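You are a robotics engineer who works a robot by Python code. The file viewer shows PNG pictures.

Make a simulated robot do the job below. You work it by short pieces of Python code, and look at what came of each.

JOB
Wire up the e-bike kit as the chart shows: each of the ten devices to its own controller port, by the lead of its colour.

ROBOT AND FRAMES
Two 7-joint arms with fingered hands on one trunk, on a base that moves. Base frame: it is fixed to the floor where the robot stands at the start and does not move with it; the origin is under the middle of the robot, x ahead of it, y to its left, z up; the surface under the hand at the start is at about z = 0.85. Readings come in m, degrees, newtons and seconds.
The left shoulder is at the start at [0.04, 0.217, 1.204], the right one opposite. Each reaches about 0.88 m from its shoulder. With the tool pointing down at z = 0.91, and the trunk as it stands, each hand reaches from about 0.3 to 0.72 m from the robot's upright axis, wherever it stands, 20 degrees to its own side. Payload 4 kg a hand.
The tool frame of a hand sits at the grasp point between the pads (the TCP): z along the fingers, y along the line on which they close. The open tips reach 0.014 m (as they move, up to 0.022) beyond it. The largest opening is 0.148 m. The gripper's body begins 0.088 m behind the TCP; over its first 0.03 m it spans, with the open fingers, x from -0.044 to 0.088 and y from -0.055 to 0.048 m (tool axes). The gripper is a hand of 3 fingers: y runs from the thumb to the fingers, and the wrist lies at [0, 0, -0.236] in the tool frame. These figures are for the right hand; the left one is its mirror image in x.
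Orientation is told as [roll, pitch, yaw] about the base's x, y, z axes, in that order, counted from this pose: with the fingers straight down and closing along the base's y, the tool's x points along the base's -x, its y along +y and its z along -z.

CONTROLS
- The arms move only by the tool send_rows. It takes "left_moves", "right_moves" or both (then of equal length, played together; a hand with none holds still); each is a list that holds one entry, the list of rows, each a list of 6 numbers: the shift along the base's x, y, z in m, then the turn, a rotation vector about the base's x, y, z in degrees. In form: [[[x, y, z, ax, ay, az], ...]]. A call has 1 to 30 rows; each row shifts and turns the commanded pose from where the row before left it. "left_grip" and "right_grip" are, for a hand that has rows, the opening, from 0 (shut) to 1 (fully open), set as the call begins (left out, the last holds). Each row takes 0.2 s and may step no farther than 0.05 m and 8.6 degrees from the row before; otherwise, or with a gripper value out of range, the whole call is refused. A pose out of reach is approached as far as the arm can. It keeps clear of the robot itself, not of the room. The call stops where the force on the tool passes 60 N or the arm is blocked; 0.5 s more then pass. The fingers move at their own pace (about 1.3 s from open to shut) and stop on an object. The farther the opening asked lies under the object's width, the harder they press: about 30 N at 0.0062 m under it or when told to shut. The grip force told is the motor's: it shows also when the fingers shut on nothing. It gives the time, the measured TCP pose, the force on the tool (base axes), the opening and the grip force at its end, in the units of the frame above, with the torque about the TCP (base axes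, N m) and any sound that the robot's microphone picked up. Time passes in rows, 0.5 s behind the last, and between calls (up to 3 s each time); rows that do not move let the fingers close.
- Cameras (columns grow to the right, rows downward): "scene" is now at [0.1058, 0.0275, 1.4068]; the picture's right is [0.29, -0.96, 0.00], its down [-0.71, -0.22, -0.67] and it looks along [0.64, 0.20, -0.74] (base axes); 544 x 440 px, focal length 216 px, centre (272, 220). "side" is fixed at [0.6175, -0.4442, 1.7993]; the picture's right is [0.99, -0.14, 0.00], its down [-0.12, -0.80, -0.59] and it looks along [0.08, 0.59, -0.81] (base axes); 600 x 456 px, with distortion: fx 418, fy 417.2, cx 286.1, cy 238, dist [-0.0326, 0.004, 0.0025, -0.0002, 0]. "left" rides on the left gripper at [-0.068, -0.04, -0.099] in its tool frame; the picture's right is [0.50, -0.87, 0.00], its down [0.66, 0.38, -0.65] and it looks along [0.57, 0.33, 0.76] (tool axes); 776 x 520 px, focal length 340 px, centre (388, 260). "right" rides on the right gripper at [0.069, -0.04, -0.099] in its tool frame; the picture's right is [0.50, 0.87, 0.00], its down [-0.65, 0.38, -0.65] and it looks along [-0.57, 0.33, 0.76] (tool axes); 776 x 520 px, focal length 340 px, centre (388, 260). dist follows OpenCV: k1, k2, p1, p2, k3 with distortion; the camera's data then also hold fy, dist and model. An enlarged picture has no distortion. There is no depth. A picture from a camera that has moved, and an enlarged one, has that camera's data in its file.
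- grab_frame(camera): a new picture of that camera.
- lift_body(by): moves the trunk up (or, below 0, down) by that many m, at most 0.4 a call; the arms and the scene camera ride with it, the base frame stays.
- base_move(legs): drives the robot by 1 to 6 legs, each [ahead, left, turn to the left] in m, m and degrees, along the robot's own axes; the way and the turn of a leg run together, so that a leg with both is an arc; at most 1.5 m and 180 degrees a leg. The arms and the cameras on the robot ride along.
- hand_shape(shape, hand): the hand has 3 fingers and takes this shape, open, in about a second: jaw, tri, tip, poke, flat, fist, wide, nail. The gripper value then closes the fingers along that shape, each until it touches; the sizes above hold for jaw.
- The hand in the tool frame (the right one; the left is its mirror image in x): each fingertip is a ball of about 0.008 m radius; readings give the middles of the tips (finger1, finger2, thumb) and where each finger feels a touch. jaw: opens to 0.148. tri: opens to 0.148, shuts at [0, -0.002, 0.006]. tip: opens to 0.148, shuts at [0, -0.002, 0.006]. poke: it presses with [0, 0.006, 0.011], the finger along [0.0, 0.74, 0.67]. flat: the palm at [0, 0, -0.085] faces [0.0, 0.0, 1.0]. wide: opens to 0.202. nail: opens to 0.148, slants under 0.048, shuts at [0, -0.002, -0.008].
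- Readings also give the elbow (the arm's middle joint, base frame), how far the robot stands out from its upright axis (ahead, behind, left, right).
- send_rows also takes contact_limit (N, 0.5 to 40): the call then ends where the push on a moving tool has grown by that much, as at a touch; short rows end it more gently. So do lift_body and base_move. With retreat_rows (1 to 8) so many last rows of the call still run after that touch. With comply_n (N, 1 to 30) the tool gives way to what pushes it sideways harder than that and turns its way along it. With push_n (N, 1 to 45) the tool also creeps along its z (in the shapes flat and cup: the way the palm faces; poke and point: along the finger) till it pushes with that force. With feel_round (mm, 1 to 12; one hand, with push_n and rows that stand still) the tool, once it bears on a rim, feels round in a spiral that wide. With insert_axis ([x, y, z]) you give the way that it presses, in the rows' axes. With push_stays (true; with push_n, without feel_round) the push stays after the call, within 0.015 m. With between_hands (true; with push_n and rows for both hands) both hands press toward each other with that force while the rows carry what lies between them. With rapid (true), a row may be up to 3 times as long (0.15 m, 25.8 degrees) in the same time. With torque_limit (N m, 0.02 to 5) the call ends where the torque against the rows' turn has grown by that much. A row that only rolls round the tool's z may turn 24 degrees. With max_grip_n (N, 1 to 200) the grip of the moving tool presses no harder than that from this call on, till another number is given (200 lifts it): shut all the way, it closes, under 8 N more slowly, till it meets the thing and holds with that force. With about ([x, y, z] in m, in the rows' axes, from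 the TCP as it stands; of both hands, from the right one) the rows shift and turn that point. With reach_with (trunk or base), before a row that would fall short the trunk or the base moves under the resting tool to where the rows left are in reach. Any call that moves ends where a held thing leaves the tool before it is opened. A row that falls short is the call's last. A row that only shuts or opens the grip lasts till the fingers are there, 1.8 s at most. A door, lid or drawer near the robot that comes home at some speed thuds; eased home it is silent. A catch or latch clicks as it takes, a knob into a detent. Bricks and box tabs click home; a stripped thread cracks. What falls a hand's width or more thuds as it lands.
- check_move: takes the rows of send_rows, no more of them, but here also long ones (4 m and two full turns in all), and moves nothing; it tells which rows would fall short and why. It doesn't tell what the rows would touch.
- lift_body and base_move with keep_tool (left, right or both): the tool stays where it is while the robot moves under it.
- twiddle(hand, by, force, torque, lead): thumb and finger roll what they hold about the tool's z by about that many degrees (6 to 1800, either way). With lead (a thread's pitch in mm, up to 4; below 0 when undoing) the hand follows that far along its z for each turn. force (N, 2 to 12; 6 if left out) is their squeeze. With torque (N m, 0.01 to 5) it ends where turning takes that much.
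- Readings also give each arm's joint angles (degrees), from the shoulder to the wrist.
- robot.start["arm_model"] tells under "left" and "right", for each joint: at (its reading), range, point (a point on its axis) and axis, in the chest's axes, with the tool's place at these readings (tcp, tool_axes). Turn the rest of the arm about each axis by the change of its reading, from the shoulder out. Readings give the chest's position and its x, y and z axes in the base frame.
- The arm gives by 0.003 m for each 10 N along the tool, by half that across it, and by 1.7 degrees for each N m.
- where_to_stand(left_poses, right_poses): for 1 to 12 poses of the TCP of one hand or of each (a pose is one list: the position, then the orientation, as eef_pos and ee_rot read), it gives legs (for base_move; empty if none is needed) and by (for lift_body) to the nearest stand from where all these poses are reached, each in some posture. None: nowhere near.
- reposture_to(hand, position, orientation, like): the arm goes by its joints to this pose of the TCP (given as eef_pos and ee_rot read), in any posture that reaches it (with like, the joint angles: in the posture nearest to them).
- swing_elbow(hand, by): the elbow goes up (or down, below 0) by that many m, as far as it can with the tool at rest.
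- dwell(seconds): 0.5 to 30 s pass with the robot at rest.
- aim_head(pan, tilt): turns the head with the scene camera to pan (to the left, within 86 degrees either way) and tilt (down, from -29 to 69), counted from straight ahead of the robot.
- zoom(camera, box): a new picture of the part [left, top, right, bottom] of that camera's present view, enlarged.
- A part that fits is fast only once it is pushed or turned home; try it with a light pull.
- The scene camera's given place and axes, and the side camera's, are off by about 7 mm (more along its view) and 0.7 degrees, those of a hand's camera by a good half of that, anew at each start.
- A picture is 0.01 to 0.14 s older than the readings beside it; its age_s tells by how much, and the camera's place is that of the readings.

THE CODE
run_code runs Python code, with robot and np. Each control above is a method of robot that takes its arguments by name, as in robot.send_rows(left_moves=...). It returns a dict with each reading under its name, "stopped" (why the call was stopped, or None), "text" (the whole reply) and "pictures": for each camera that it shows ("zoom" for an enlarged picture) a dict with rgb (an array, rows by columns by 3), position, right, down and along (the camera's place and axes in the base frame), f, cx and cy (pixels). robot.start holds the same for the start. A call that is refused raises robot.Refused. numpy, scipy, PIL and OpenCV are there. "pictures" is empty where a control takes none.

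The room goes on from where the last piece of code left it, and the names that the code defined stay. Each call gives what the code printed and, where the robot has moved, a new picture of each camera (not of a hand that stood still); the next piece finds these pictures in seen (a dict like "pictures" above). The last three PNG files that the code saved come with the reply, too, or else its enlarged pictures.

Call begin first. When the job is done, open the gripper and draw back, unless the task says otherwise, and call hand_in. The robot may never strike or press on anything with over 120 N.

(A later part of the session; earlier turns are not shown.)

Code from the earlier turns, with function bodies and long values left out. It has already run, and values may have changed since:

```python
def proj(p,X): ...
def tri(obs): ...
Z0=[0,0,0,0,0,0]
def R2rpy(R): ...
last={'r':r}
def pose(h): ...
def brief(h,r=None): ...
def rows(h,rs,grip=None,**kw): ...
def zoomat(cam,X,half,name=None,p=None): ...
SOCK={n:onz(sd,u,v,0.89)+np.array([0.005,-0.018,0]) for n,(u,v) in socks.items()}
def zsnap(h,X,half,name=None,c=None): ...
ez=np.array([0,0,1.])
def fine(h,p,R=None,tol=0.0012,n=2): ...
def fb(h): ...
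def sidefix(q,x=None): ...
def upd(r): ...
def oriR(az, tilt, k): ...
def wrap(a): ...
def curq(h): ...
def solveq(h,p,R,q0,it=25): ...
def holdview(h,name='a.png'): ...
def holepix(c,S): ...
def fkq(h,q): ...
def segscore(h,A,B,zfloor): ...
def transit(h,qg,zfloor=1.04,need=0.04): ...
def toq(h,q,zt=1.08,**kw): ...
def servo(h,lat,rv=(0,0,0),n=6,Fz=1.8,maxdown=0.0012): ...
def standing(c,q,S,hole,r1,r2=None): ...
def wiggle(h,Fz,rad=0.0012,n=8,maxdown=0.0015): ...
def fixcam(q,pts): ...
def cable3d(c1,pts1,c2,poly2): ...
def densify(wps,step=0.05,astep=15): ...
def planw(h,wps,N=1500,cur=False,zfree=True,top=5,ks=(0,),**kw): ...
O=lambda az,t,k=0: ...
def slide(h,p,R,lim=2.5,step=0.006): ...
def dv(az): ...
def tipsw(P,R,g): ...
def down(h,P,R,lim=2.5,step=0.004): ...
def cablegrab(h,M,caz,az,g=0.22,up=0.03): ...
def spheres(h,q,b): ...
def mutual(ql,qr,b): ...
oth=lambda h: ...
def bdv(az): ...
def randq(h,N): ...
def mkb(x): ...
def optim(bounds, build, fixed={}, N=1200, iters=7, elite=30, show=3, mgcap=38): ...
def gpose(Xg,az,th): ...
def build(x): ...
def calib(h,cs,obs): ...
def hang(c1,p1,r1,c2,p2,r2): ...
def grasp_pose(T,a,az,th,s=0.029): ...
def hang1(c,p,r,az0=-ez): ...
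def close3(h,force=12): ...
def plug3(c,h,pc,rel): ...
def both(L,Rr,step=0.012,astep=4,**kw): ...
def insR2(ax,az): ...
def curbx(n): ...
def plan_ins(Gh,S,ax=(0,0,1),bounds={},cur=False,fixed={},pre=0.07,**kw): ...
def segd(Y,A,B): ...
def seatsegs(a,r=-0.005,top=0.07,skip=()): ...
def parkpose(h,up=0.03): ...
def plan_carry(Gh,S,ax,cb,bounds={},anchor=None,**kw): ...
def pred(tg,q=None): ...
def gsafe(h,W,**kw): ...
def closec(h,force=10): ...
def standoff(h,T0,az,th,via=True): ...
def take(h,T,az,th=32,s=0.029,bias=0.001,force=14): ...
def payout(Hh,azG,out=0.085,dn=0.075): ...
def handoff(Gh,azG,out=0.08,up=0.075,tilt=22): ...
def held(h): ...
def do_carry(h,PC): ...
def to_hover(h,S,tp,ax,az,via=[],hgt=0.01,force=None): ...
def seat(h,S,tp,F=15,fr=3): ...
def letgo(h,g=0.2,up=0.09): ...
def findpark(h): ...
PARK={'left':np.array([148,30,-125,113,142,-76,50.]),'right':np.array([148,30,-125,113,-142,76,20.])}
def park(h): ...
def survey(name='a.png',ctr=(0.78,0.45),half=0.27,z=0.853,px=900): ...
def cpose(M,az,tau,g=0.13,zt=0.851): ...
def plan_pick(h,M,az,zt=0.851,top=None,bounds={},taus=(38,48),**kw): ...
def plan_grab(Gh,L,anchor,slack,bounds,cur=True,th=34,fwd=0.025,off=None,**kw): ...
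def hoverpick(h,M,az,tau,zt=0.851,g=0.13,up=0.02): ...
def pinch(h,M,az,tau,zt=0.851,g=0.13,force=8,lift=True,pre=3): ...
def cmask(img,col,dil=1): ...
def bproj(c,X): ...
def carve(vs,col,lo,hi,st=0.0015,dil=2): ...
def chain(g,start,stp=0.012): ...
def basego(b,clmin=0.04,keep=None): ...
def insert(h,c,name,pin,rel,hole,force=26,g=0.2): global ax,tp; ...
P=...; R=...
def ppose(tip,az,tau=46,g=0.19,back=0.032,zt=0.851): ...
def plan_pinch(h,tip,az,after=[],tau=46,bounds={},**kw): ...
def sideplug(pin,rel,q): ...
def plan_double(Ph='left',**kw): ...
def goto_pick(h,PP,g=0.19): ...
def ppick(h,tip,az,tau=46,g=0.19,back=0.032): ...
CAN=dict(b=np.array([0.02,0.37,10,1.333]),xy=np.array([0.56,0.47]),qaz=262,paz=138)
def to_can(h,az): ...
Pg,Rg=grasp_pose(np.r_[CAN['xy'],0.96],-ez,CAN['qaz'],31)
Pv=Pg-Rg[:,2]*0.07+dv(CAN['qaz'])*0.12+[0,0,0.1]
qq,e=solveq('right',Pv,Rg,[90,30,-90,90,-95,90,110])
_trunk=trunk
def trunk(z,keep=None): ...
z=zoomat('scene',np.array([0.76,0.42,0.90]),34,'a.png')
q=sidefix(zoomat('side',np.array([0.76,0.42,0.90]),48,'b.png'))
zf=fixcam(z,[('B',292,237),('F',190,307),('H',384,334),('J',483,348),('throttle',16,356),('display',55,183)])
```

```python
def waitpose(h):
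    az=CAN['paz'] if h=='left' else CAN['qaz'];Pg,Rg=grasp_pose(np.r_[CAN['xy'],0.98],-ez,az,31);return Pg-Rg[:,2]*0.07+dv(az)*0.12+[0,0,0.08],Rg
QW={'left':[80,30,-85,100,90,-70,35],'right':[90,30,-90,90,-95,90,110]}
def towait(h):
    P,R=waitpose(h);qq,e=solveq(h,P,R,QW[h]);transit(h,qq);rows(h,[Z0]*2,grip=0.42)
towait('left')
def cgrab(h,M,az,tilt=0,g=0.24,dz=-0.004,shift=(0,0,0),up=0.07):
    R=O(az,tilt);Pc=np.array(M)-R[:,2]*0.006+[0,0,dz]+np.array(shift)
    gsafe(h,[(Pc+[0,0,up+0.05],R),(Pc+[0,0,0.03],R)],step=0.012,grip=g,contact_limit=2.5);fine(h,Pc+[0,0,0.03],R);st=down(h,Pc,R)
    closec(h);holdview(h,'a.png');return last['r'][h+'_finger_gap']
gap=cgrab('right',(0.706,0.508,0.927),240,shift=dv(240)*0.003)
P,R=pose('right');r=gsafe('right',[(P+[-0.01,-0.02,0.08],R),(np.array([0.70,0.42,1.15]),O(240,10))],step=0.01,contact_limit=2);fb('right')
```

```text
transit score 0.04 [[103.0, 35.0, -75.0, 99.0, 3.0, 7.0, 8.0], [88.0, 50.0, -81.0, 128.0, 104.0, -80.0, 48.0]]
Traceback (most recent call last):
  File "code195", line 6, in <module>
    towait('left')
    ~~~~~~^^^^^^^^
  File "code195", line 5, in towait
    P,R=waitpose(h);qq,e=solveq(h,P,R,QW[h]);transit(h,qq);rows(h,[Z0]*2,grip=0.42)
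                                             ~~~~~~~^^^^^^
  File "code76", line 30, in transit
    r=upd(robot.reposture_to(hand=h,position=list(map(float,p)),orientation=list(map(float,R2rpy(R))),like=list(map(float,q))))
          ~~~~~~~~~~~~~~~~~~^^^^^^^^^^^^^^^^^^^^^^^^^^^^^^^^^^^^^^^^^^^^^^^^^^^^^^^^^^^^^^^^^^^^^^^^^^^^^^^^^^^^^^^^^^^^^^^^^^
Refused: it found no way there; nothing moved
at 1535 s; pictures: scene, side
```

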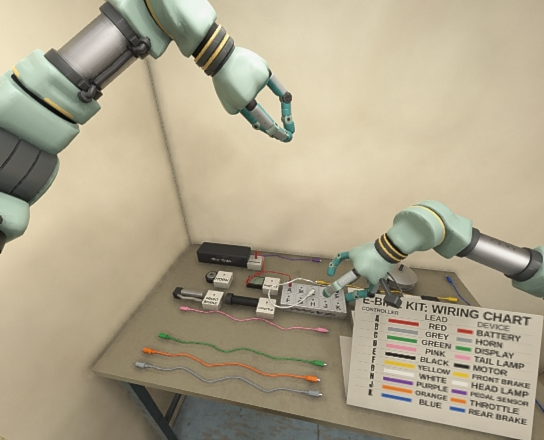

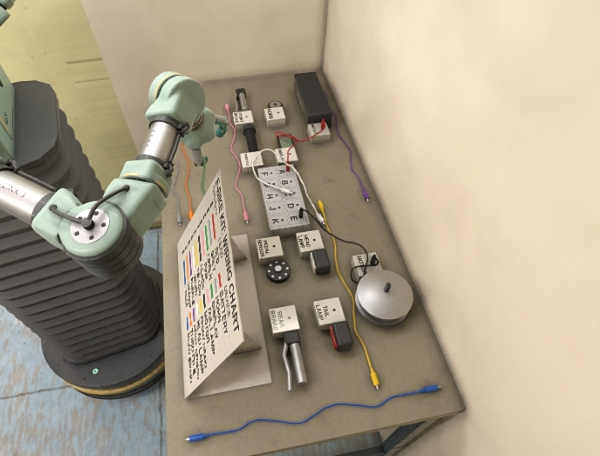

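```python
def flipq(q):
    q=np.array(q,float);return np.r_[q[:4],wrap(q[4]+180),-q[5],wrap(q[6]+180)]
def towait(h):
    P,R=waitpose(h);c_=[solveq(h,P,R,q0) for q0 in (QW[h],flipq(QW[h]))];c_=[x[0] for x in c_ if x[1]<0.002]
    qq=min(c_,key=lambda x:np.abs(x-curq(h))[4:6].sum());transit(h,qq);rows(h,[Z0]*2,grip=0.42)
towait('left')
def cgrab(h,M,az,tilt=0,g=0.24,dz=-0.004,shift=(0,0,0),up=0.07):
    R=O(az,tilt);Pc=np.array(M)-R[:,2]*0.006+[0,0,dz]+np.array(shift)
    gsafe(h,[(Pc+[0,0,up+0.05],R),(Pc+[0,0,0.03],R)],step=0.012,grip=g,contact_limit=2.5);fine(h,Pc+[0,0,0.03],R);st=down(h,Pc,R)
    closec(h);holdview(h,'a.png');return last['r'][h+'_finger_gap']
gap=cgrab('right',(0.706,0.508,0.927),240,shift=dv(240)*0.003)
P,R=pose('right');r=gsafe('right',[(P+[-0.01,-0.02,0.08],R),(np.array([0.70,0.42,1.12]),O(240,10))],step=0.01,contact_limit=2);fb('right')
```

```text
transit score 0.066 [[122.0, 44.0, -126.0, 128.0, -107.0, 45.0, -162.0]]
right [  78.  -18. -105.    3. -104.   89.  122.] e 0.079 cl 0.043 mg -9 mu 0.078
Traceback (most recent call last):
  File "code196", line 11, in <module>
    gap=cgrab('right',(0.706,0.508,0.927),240,shift=dv(240)*0.003)
  File "code196", line 9, in cgrab
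    gsafe(h,[(Pc+[0,0,up+0.05],R),(Pc+[0,0,0.03],R)],step=0.012,grip=g,contact_limit=2.5);fine(h,Pc+[0,0,0.03],R);st=down(h,Pc,R)
    ~~~~~^^^^^^^^^^^^^^^^^^^^^^^^^^^^^^^^^^^^^^^^^^^^^^^^^^^^^^^^^^^^^^^^^^^^^^^^^^^^^^^^
  File "code144", line 12, in gsafe
    return safe(h,W,**kw)
  File "code33", line 23, in safe
    if not t.startswith('every'): raise Exception(t)
                                  ^^^^^^^^^^^^^^^^^^
Exception: right hand would fall short: row 6, 8 (row 6: the arm is stretched; short by 0.035 m and 5.0 degrees; no clear posture reaches the last pose from here; it does with the base 0.1 m ahead and 0.0 to the left and the trunk moved by -0.15; it does with the tool turned by [8.0, -29.0, 0.0] degrees about the base axes; with reach_with the robot looks for a place from which the rows are in reach)
right fingertips at the last pose, as now bent (base frame): [[0.686, 0.538, 0.953], [0.744, 0.505, 0.953], [0.685, 0.471, 0.953]]
at 1540 s; pictures: scene, left, side
```

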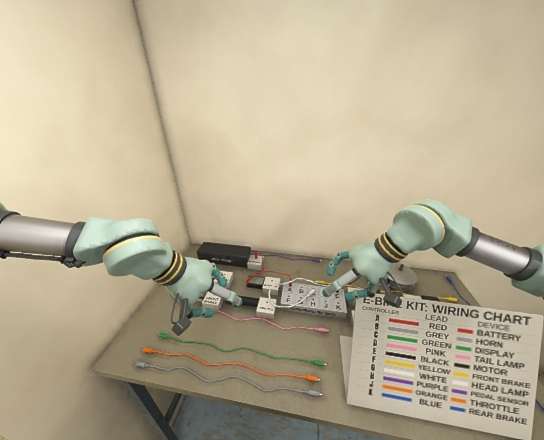

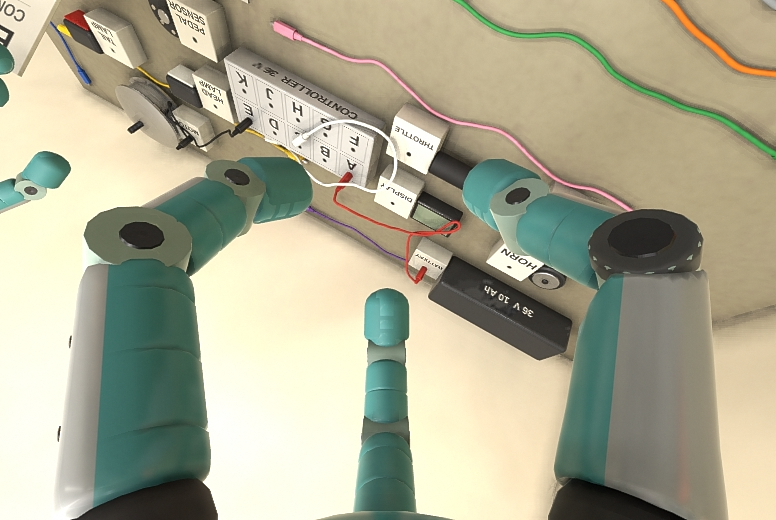

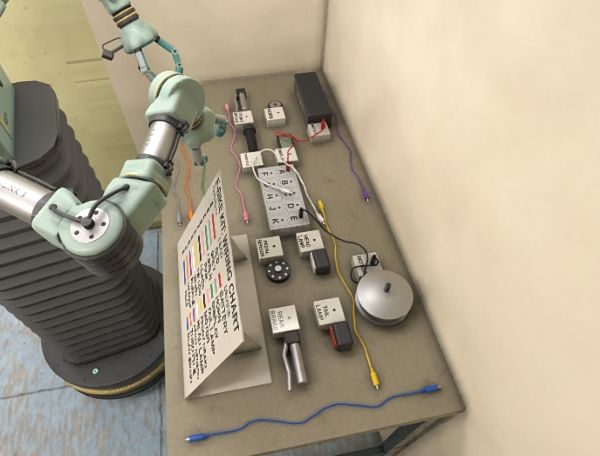

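```python
gsafe('right',[(np.array([0.52,0.22,1.30]),O(262,31))],step=0.02)
gap=cgrab('left',(0.706,0.508,0.927),180,tilt=10,shift=dv(60)*0.003)
P,R=pose('left');r=gsafe('left',[(P+[-0.01,-0.02,0.08],R),(np.array([0.70,0.43,1.12]),O(175,15))],step=0.01,contact_limit=2);fb('left')
```

```text
right [102.  63. -73. 108. -97. 104. 129.] e 0.0 cl 0.074 mg 31 mu 0.234
left [  84.   -7. -120.   32.  -90.   69. -171.] e 0.0626 cl 0.095 mg 1 mu 0.226
Traceback (most recent call last):
  File "code197", line 2, in <module>
    gap=cgrab('left',(0.706,0.508,0.927),180,tilt=10,shift=dv(60)*0.003)
  File "code196", line 9, in cgrab
    gsafe(h,[(Pc+[0,0,up+0.05],R),(Pc+[0,0,0.03],R)],step=0.012,grip=g,contact_limit=2.5);fine(h,Pc+[0,0,0.03],R);st=down(h,Pc,R)
    ~~~~~^^^^^^^^^^^^^^^^^^^^^^^^^^^^^^^^^^^^^^^^^^^^^^^^^^^^^^^^^^^^^^^^^^^^^^^^^^^^^^^^
  File "code144", line 12, in gsafe
    return safe(h,W,**kw)
  File "code33", line 23, in safe
    if not t.startswith('every'): raise Exception(t)
                                  ^^^^^^^^^^^^^^^^^^
Exception: left hand would fall short: row 6 (row 6: joint 7 at its end (1 is at the shoulder); short by 0.043 m and 7.0 degrees; no clear posture reaches the last pose from here; it does with the base 0.1 m ahead and 0.0 to the left; it does with the tool turned by [0.0, -30.0, 0.0] degrees about the base axes; with reach_with the robot looks for a place from which the rows are in reach)
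left fingertips at the last pose, as now bent (base frame): [[0.728, 0.478, 0.956], [0.727, 0.546, 0.956], [0.67, 0.512, 0.946]]
at 1542 s; pictures: scene, right, side
```

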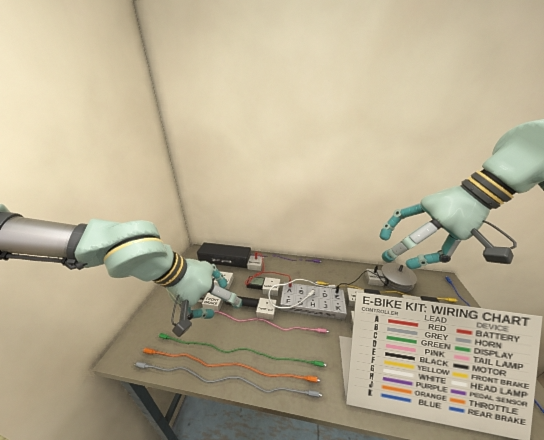

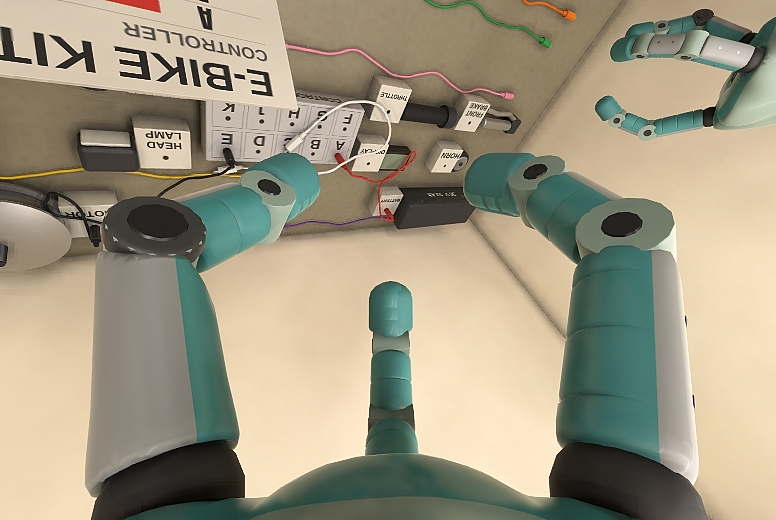

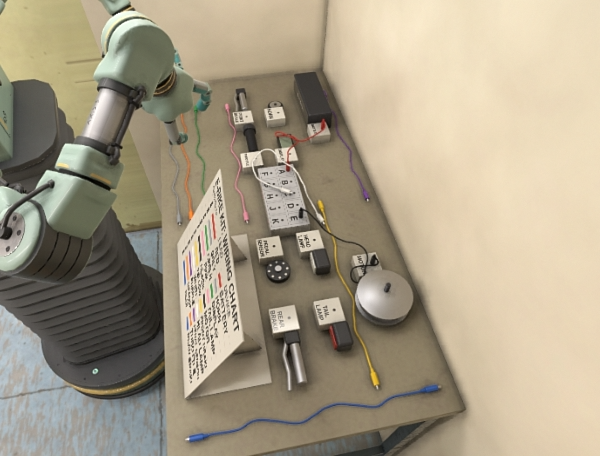

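```python
def repq(h,q):
    p,R=fkq(h,q);r=upd(robot.reposture_to(hand=h,position=list(map(float,p)),orientation=list(map(float,R2rpy(R))),like=list(map(float,q))))
    if r['stopped']: raise Exception(r['stopped'])
def flip(h):
    q=curq(h);s=np.sign(q[5]);best=None
    for j5 in [-110,-90,-70]:
        for j7 in [-90]:
            q1=np.array([125,35,-105,95,j5 if s>0 else j5+180,28*s,j7 if q[6]<0 else -j7],float);q2=flipq(q1)
            sc=segscore(h,q1[None],q2[None],1.2)[0]
            if best is None or sc>best[0]: best=(sc,q1,q2)
    print(best);
    if best[0]<0.03: raise Exception('no flip')
    transit(h,best[1]);repq(h,flipq(curq(h)));print(curq(h))
flip('left');towait('left');print(curq('left'))
CAN['b']=np.array([0.072,0.37,3,1.333]);P,R=pose('left');gsafe('left',[(P+[-0.03,0,0.05],R)]);basego(CAN['b'])
```

```text
(np.float64(0.085), array([ 125.,   35., -105.,   95., -110.,   28.,  -90.]), array([ 125.,   35., -105.,   95.,   70.,  -28.,   90.]))
transit score 0.064 [[125.0, 35.0, -105.0, 95.0, -110.0, 28.0, -90.0]]
[122.4  35.2 -99.3  95.9  68.8 -32.2  88.7]
transit score 0.04 [[87.0, 50.0, -81.0, 128.0, 102.0, -80.0, 48.0]]
[ 89.3  49.9 -82.4 128.7 103.3 -79.9  49. ]
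left [ 97.  52. -81. 133. 112. -83.  53.] e 0.0 cl 0.034 mg 11 mu 0.315
base path rt 0.034 99
Traceback (most recent call last):
  File "code198", line 15, in <module>
    CAN['b']=np.array([0.072,0.37,3,1.333]);P,R=pose('left');gsafe('left',[(P+[-0.03,0,0.05],R)]);basego(CAN['b'])
                                                                                                  ~~~~~~^^^^^^^^^^
  File "code178", line 19, in basego
    if best[2]<clmin: raise Exception('base path not clear')
                      ^^^^^^^^^^^^^^^^^^^^^^^^^^^^^^^^^^^^^^
Exception: base path not clear
at 1553 s; pictures: scene, left, side
```

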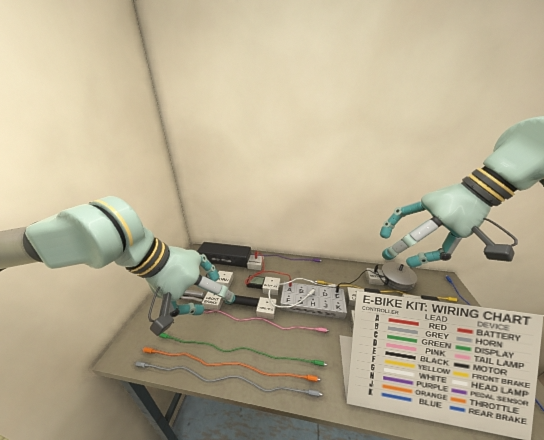

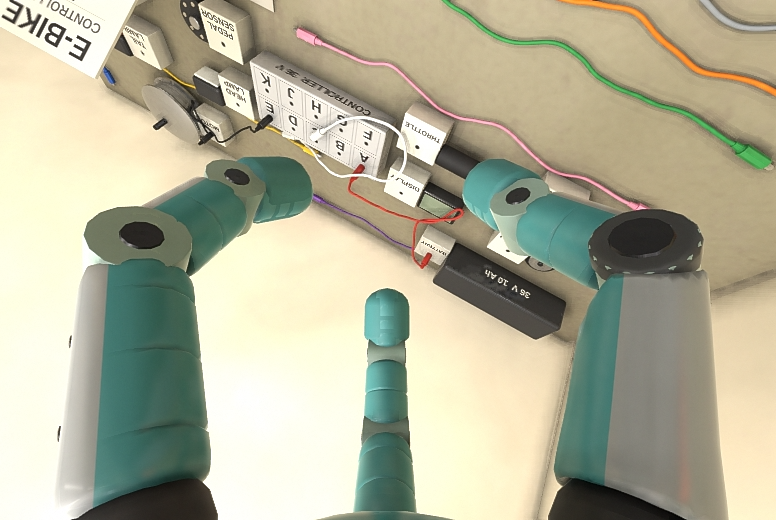

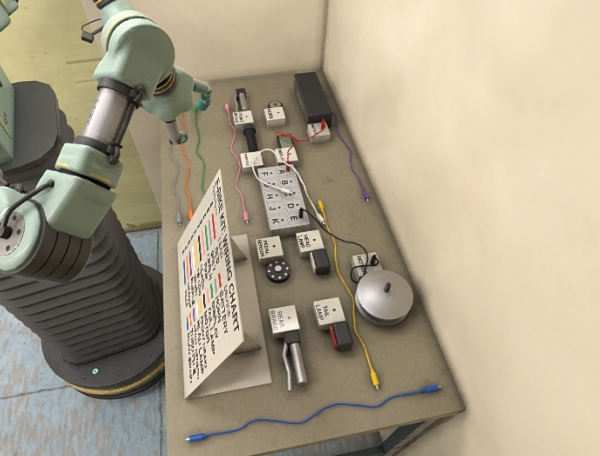

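```python
basego(CAN['b'],clmin=0.03);CAN['xy']=np.array([0.60,0.46])
gap=cgrab('left',(0.706,0.508,0.927),120,tilt=8,shift=dv(240)*0.003)
P,R=pose('left');r=gsafe('left',[(P+[-0.01,-0.02,0.08],R),(np.array([0.70,0.43,1.12]),O(125,15))],step=0.01,contact_limit=2);fb('left')
```

```text
base path rt 0.034 99
base [0.0754 0.3684 2.9    1.3261] None
left [ 71.  16. -76.  56. 102. -95.   4.] e 0.0 cl 0.09 mg 18 mu 0.317
  gap 0.0 gf 10.3 F [0.6, -0.1, -0.2] tips [[-0.0052, 0.0038, 0.0093], [0.0058, 0.0043, 0.0077], [0.0002, -0.006, 0.0072]] touch None
left [  85.   15.  -76.   69.  114. -103.   26.] e 0.0 cl 0.158 mg 38 mu 0.273
  gap 0.0 gf 10.4 F [0.4, 0.1, 0.4] tips [[-0.0057, 0.0039, 0.0071], [0.0063, 0.0043, 0.0074], [0.0002, -0.006, 0.0072]] touch None
at 1590 s; pictures: scene, right, left, side, a.png
```

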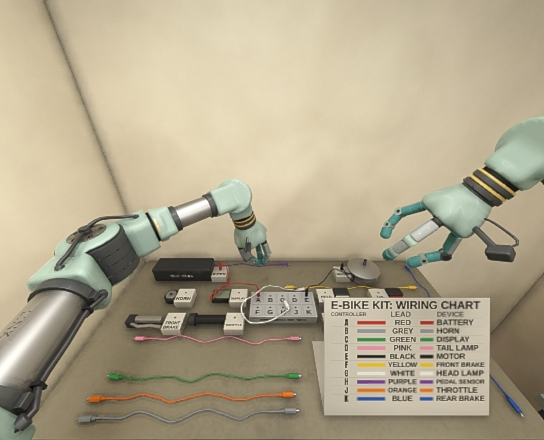

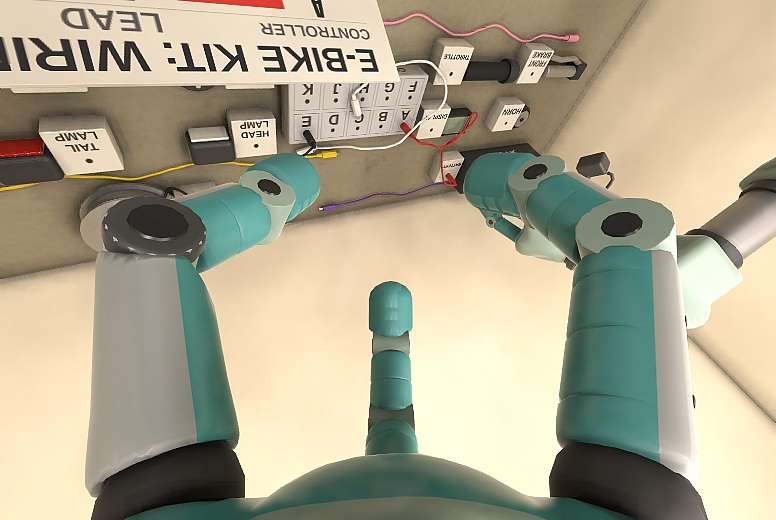

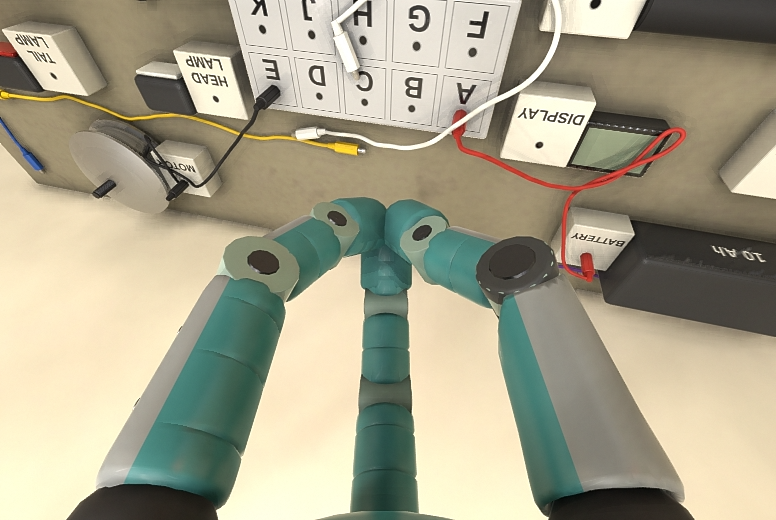

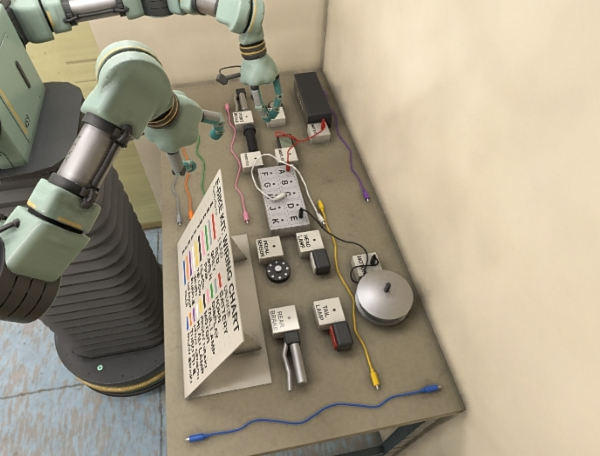

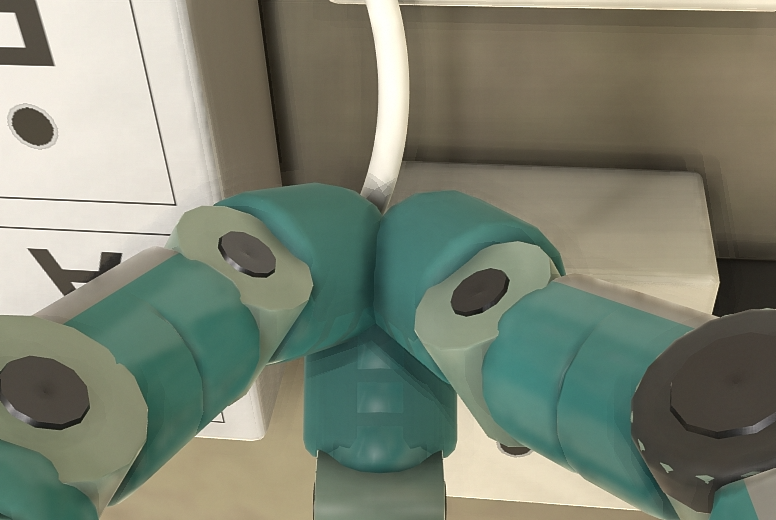

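```python
import inspect
names=[k for k,v in globals().items() if inspect.isfunction(v)]
print(len(names))
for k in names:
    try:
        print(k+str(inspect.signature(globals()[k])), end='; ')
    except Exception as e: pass
r=robot.dwell(seconds=0.5)
print(r['text'])
```

```text
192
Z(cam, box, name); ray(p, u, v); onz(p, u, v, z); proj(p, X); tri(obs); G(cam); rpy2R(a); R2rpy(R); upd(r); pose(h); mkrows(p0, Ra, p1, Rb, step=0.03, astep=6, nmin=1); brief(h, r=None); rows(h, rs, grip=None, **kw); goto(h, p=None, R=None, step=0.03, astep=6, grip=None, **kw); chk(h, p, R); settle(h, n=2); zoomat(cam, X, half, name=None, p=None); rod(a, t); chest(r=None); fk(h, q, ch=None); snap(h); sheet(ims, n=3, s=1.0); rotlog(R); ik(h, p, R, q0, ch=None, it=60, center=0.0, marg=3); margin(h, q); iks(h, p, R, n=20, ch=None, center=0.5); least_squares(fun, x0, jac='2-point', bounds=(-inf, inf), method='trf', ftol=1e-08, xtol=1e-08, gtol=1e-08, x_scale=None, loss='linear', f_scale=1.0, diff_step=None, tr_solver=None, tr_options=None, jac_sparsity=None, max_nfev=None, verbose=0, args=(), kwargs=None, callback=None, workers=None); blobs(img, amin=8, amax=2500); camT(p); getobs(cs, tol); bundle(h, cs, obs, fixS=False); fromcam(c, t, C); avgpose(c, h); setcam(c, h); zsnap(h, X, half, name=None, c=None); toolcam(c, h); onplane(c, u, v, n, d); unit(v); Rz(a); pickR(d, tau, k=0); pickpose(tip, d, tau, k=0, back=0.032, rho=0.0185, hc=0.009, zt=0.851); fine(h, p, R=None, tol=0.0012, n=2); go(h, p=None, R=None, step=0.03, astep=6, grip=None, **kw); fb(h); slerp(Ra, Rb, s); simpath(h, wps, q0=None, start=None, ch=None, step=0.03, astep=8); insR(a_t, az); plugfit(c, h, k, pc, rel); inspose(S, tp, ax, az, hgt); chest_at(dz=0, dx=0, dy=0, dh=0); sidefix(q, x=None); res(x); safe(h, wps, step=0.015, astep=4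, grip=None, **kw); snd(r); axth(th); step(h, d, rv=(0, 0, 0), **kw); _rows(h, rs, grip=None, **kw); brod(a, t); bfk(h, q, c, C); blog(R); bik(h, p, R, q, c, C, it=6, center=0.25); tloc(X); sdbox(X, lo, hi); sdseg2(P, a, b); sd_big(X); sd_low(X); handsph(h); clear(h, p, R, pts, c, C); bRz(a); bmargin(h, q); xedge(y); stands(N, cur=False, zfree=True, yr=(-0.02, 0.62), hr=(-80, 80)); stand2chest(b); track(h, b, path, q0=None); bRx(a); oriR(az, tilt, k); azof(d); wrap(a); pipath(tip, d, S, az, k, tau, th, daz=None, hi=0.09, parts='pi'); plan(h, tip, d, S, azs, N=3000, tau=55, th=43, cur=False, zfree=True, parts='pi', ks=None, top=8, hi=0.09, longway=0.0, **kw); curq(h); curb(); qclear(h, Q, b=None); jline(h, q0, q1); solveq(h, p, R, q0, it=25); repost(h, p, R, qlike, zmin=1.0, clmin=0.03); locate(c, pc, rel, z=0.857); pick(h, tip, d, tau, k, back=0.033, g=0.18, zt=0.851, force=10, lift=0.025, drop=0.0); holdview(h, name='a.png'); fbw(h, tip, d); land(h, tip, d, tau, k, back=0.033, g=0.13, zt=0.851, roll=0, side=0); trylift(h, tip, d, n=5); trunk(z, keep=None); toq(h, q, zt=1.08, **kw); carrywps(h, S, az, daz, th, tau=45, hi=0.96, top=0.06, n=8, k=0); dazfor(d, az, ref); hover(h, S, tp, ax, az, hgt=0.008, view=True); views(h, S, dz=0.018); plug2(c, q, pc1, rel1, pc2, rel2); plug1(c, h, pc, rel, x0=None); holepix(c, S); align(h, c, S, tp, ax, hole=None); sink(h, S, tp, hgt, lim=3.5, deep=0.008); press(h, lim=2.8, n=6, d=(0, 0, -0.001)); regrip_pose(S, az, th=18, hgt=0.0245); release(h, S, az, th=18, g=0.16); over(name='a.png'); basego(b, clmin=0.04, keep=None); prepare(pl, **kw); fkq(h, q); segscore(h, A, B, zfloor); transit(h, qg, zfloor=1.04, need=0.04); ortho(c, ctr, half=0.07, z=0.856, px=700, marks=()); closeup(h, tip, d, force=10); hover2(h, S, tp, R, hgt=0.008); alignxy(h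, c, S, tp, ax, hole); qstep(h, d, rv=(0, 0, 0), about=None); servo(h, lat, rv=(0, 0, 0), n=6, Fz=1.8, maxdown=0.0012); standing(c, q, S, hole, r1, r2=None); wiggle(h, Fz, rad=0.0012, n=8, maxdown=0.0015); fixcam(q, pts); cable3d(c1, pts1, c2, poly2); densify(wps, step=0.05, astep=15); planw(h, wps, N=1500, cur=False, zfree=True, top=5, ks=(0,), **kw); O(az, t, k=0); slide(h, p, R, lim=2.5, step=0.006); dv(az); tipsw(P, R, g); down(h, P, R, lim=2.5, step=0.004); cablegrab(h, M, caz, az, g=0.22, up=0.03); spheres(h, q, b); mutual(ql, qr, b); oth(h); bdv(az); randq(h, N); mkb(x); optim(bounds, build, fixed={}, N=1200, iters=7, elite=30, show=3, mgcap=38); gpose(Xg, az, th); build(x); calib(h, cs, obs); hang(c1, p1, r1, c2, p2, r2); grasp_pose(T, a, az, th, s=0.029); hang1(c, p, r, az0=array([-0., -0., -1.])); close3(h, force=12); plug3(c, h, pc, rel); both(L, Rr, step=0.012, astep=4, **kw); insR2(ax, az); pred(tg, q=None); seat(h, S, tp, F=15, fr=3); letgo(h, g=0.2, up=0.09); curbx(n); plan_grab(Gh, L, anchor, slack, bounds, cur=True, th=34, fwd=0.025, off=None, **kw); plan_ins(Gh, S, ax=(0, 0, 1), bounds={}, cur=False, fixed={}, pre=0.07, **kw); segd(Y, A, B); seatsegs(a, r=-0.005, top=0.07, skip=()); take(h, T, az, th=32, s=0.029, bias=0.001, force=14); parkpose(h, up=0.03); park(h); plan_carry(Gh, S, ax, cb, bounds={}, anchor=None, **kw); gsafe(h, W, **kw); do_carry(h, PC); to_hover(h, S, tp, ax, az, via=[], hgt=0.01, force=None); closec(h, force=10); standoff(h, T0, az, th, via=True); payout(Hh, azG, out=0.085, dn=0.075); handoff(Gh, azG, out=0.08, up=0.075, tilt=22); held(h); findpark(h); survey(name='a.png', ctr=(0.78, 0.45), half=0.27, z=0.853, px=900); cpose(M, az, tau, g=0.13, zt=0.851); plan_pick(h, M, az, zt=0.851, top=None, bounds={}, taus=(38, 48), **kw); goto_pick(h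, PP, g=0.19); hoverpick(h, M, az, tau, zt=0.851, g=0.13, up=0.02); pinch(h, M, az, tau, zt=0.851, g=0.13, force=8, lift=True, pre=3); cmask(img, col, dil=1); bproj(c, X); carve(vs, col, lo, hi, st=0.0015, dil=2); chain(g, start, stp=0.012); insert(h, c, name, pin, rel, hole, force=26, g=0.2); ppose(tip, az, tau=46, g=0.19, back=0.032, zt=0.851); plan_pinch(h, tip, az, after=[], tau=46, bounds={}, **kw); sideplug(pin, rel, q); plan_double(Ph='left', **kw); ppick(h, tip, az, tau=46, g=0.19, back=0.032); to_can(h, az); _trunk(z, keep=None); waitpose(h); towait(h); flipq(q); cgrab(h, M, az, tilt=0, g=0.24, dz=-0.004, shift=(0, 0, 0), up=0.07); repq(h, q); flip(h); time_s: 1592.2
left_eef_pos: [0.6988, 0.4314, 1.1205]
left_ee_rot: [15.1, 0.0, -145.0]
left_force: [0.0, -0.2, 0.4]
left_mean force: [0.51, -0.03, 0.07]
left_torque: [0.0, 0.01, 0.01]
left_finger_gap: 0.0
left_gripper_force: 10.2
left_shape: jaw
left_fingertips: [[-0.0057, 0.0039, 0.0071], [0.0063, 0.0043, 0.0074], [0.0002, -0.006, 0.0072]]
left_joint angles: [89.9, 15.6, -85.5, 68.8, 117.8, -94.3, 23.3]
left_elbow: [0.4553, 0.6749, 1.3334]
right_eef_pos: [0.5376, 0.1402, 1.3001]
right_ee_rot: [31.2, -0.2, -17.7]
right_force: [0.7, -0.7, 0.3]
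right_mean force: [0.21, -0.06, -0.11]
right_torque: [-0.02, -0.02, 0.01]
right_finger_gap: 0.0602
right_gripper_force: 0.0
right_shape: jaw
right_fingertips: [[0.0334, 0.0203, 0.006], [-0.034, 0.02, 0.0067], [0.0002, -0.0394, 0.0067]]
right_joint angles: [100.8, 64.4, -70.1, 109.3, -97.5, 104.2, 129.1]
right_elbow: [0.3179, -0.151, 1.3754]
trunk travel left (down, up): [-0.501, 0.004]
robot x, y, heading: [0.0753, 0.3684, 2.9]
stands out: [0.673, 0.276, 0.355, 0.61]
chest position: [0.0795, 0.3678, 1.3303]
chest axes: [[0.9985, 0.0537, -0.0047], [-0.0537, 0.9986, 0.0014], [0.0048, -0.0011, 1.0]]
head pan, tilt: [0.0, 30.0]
at 1592 s; pictures: scene, side
```

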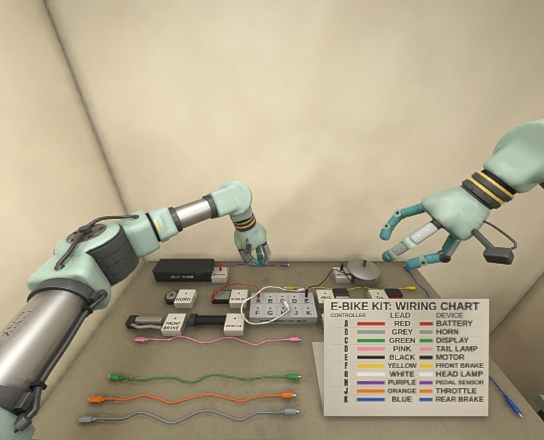

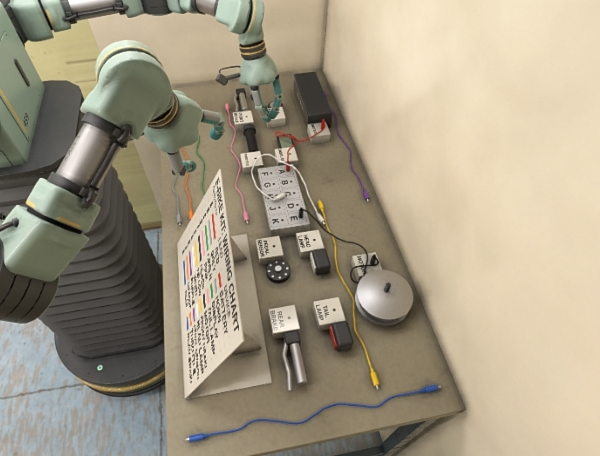

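```python
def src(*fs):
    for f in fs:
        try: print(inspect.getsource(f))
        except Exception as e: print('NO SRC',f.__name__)
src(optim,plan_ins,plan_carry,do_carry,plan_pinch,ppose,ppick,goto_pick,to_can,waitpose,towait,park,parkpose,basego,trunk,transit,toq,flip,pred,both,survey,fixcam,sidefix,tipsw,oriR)
print(CAN, PARK)
```

```text
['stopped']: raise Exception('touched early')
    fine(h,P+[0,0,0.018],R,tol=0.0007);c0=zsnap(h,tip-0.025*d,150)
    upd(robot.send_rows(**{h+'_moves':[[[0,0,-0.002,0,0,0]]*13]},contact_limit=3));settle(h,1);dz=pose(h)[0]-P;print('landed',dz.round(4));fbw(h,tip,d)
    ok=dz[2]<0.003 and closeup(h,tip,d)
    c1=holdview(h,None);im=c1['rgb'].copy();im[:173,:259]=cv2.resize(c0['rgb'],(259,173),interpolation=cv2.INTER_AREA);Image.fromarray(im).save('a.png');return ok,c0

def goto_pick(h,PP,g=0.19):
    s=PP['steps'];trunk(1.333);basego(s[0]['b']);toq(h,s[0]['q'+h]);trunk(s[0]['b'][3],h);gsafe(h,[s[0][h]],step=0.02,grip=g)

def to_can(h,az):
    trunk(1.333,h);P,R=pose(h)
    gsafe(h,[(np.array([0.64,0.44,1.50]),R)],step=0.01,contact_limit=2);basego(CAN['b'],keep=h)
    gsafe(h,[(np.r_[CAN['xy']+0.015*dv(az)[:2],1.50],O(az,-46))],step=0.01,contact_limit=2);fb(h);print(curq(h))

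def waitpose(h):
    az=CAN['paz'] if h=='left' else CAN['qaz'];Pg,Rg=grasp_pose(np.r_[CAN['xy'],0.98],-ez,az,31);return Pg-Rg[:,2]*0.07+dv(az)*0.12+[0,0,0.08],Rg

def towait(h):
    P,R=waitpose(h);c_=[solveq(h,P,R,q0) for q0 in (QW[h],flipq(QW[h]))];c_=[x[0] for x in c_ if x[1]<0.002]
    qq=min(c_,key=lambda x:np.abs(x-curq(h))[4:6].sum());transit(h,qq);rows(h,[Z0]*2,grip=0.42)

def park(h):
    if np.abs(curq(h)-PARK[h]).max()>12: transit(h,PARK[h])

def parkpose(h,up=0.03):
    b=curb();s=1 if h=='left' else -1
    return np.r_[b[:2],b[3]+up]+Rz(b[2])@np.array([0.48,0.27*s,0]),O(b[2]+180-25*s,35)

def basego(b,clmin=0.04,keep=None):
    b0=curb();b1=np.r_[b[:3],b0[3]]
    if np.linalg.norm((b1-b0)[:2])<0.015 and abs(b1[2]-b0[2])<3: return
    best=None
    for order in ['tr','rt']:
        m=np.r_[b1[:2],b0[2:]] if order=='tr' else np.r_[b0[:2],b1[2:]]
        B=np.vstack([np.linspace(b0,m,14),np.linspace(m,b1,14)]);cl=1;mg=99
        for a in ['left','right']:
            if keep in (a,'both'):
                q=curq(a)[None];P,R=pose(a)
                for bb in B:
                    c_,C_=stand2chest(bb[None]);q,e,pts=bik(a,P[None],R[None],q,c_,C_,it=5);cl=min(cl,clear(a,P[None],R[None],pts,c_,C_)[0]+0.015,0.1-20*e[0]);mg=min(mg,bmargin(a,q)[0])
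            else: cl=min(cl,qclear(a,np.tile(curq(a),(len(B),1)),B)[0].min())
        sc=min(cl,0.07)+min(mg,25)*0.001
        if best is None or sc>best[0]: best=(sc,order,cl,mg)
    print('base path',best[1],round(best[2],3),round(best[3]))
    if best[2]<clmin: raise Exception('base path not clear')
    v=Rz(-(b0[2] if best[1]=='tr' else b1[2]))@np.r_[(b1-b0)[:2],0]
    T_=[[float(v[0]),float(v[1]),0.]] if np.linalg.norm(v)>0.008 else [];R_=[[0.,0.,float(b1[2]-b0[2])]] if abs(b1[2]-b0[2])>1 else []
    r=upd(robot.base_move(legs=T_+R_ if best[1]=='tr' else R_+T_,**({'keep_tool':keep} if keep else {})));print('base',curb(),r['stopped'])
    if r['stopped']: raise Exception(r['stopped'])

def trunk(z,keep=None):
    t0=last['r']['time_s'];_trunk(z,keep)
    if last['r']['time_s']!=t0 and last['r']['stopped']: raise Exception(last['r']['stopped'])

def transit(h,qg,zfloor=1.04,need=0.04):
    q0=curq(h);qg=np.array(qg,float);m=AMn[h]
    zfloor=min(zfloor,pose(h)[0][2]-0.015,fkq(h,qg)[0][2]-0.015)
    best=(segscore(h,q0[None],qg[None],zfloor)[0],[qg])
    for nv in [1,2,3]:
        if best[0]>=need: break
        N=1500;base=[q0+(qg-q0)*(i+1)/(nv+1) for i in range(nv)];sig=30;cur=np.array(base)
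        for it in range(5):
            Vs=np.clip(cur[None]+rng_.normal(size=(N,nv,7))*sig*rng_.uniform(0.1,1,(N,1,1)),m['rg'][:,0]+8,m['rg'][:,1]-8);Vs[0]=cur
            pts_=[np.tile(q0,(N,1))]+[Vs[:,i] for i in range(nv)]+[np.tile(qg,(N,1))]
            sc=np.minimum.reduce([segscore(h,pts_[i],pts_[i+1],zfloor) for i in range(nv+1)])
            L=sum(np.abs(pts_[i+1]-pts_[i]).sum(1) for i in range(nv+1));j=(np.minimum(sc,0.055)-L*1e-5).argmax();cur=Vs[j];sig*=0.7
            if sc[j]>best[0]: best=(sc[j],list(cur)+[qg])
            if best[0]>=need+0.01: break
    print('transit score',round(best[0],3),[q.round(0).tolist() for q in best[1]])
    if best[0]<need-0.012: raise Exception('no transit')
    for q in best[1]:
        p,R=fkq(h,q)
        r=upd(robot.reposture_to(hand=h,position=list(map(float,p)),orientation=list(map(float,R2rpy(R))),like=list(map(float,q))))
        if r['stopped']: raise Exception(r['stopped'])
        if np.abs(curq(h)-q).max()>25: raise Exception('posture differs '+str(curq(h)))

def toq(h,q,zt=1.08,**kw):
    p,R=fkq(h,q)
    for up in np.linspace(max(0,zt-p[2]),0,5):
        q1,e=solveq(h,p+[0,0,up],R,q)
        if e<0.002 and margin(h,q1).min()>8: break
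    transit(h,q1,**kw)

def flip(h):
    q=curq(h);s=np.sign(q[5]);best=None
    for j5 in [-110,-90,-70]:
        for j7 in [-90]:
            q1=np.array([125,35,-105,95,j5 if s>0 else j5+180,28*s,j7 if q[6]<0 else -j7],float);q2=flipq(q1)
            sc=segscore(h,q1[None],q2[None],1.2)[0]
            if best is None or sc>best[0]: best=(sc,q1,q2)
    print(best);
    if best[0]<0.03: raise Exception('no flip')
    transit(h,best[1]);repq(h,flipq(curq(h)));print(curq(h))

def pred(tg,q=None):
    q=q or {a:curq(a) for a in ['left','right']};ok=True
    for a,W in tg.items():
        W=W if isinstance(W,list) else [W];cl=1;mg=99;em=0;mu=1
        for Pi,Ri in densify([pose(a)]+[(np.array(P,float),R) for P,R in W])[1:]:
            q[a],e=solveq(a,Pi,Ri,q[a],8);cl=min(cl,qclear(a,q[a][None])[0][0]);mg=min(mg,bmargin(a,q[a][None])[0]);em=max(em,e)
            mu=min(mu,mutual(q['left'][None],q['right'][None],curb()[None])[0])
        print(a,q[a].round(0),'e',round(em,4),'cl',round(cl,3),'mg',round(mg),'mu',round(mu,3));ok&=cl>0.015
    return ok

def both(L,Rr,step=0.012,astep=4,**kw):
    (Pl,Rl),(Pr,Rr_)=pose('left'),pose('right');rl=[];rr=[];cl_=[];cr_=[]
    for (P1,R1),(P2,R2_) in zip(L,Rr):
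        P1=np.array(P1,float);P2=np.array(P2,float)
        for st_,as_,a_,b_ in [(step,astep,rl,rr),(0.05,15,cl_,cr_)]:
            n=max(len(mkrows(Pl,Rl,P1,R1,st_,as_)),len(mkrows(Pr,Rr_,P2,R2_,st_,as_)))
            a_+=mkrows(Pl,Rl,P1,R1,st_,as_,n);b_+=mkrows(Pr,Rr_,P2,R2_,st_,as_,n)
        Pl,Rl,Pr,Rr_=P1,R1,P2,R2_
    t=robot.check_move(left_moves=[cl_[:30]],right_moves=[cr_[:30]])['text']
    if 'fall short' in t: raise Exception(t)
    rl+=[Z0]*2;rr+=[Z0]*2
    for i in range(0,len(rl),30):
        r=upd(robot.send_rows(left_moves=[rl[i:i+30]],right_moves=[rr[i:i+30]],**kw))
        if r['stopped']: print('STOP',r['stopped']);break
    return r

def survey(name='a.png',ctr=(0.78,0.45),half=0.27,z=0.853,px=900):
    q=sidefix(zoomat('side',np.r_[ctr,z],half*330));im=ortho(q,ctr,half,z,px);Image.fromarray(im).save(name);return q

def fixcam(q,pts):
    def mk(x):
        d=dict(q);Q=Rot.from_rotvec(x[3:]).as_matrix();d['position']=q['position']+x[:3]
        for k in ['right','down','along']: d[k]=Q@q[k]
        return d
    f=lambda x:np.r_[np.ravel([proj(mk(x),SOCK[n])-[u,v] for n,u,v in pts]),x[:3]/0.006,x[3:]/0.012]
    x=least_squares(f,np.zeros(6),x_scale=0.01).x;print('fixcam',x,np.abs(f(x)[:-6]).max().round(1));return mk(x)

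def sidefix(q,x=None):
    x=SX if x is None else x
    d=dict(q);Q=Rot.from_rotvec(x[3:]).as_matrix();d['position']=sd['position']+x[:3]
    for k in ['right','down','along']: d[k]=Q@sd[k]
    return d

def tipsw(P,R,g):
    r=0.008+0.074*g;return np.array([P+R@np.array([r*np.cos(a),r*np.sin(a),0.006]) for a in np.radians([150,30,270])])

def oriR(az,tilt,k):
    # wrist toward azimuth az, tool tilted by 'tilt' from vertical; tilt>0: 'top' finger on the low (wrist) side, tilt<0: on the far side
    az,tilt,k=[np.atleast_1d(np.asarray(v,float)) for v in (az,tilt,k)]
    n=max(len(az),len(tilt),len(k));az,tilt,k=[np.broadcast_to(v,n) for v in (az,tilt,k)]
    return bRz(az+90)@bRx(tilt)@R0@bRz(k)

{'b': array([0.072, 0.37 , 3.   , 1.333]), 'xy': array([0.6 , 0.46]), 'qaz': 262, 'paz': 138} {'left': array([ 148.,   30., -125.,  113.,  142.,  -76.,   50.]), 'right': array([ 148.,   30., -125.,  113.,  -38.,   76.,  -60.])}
at 1592 s; pictures: none, as the robot has not moved
```

```python
qs=sidefix(zoomat('side',np.array([0.74,0.42,0.88]),70,'a.png'))
qh=zoomat('scene',np.array([0.73,0.42,0.88]),50,'b.png')
cl=zsnap('left',np.array([0.72,0.45,0.9]),250,'c.png')
```

```text
at 1595 s; pictures: a.png, b.png, c.png
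```

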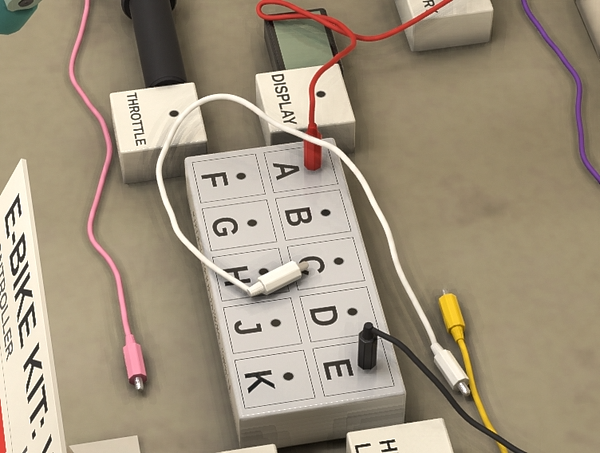

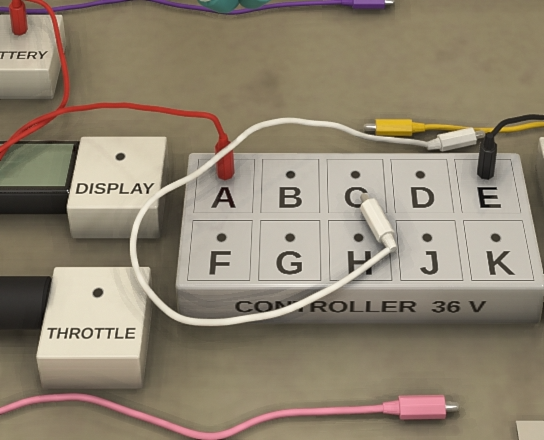

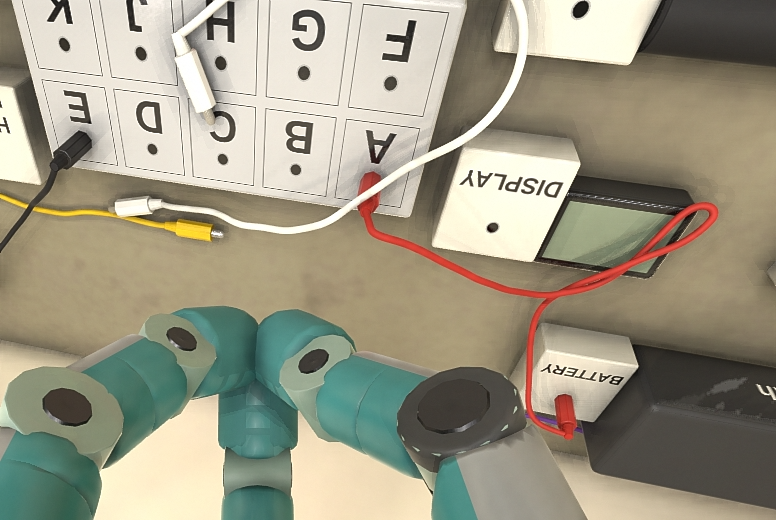

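```python
import time
qh2=fixcam(qh,[('B',290,174),('C',355,174),('D',420,174),('F',221,237),('G',290,237),('J',427,238),('K',496,238),('display',120,157),('throttle',98,293)])
for n,px in [('F',(390,83)),('G',(304,73)),('B',(296,170)),('D',(152,149)),('display',(492,227))]: print(n,proj(cl,SOCK[n])-px)
polyh=[(395,248),(330,290),(270,314),(215,323),(175,315),(148,290),(134,250),(138,220),(160,192),(200,172),(235,148),(260,129),(290,121),(330,124),(380,140),(430,146)]
X=cable3d(cl,[(515,0),(523,30),(515,80),(490,120),(440,150),(400,170),(340,212),(300,229),(250,226),(200,212)],qh2,polyh)
polys=[(248,292),(215,268),(180,228),(163,190),(163,150),(180,115),(205,98),(230,98),(270,121),(320,141),(350,168),(380,215),(400,270),(435,345)]
X2=cable3d(qh2,polyh[:12],qs,polys)
```

```text
fixcam [-0.0057 -0.0012  0.0064  0.001   0.0041 -0.0134] 0.7
F [2.0504 0.717 ]
G [1.4288 0.8509]
B [1.5954 0.3517]
D [2.2848 1.6906]
display [2.8388 0.115 ]
(515, 0) [0.6611 0.4906 0.9019] [0.0001, 0.0001]
(523, 30) [0.6686 0.4962 0.9146] [0.0001, 0.0001]
(515, 80) [0.6837 0.4977 0.9281] [0.0005, 0.0005]
(490, 120) [0.7065 0.4971 0.9116] [0.0, 0.0]
(440, 150) [0.7191 0.4768 0.9243] [0.0001, 0.0001]
(400, 170) [0.7329 0.4603 0.9225] [0.0002, 0.0002]
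(340, 212) [0.7649 0.4338 0.9168] [0.0001, 0.0001]
(300, 229) [0.7813 0.4118 0.9152] [0.0001, 0.0001]
(250, 226) [0.7918 0.3782 0.9053] [0.0, 0.0]
(200, 212) [0.8114 0.332  0.8671] [0.0001, 0.0001]
(395, 248) [0.692  0.3309 0.9017] [0.0, 0.0]
(330, 290) [0.6754 0.373  0.8798] [0.0002, 0.0002]
(270, 314) [0.6587 0.4112 0.8768] [0.0, 0.0]
(215, 323) [0.6496 0.4456 0.8789] [0.0001, 0.0001]
(175, 315) [0.6501 0.4709 0.8849] [0.0001, 0.0001]
(148, 290) [0.6581 0.4886 0.8982] [0.0002, 0.0002]
(134, 250) [0.6758 0.4992 0.9128] [0.0001, 0.0001]
(138, 220) [0.694  0.4991 0.9187] [0.0, 0.0]
(160, 192) [0.7383 0.4927 0.8918] [0.0, 0.0]
(200, 172) [0.7283 0.462  0.9256] [0.0, 0.0]
(235, 148) [0.736  0.4385 0.941 ] [0.0, 0.0]
(260, 129) [0.7479 0.4224 0.9468] [0.0, 0.0]
at 1595 s; pictures: none, as the robot has not moved
```

```python
h='left';M=np.array([0.709,0.488,0.922])
R=O(156,5);Pc=M-R[:,2]*0.006+[0,0,-0.005]
gsafe(h,[(Pc+[0,0,0.12],R),(Pc+[0,0,0.03],R)],step=0.012,grip=0.24,contact_limit=2.5);fine(h,Pc+[0,0,0.03],R)
st=down(h,Pc,R);brief(h)
c=holdview(h,'a.png');print(proj(c,M))
qh=zoomat('scene',M,35,'b.png');qs=zoomat('side',M,45,'c.png')
```

```text
left [ 72.  11. -79.  52. 100. -96.  43.] e 0.0 cl 0.13 mg 34 mu 0.279
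left t 1609.4 pos [0.709, 0.4888, 0.9238] rot [5.2, -0.1, -114.0] F [-0.1, -0.7, 0.4] gap 0.036 gf 0.0 stop None
[384.5451 317.9966]
at 1609 s; pictures: scene, left, side, a.png, b.png, c.png
```

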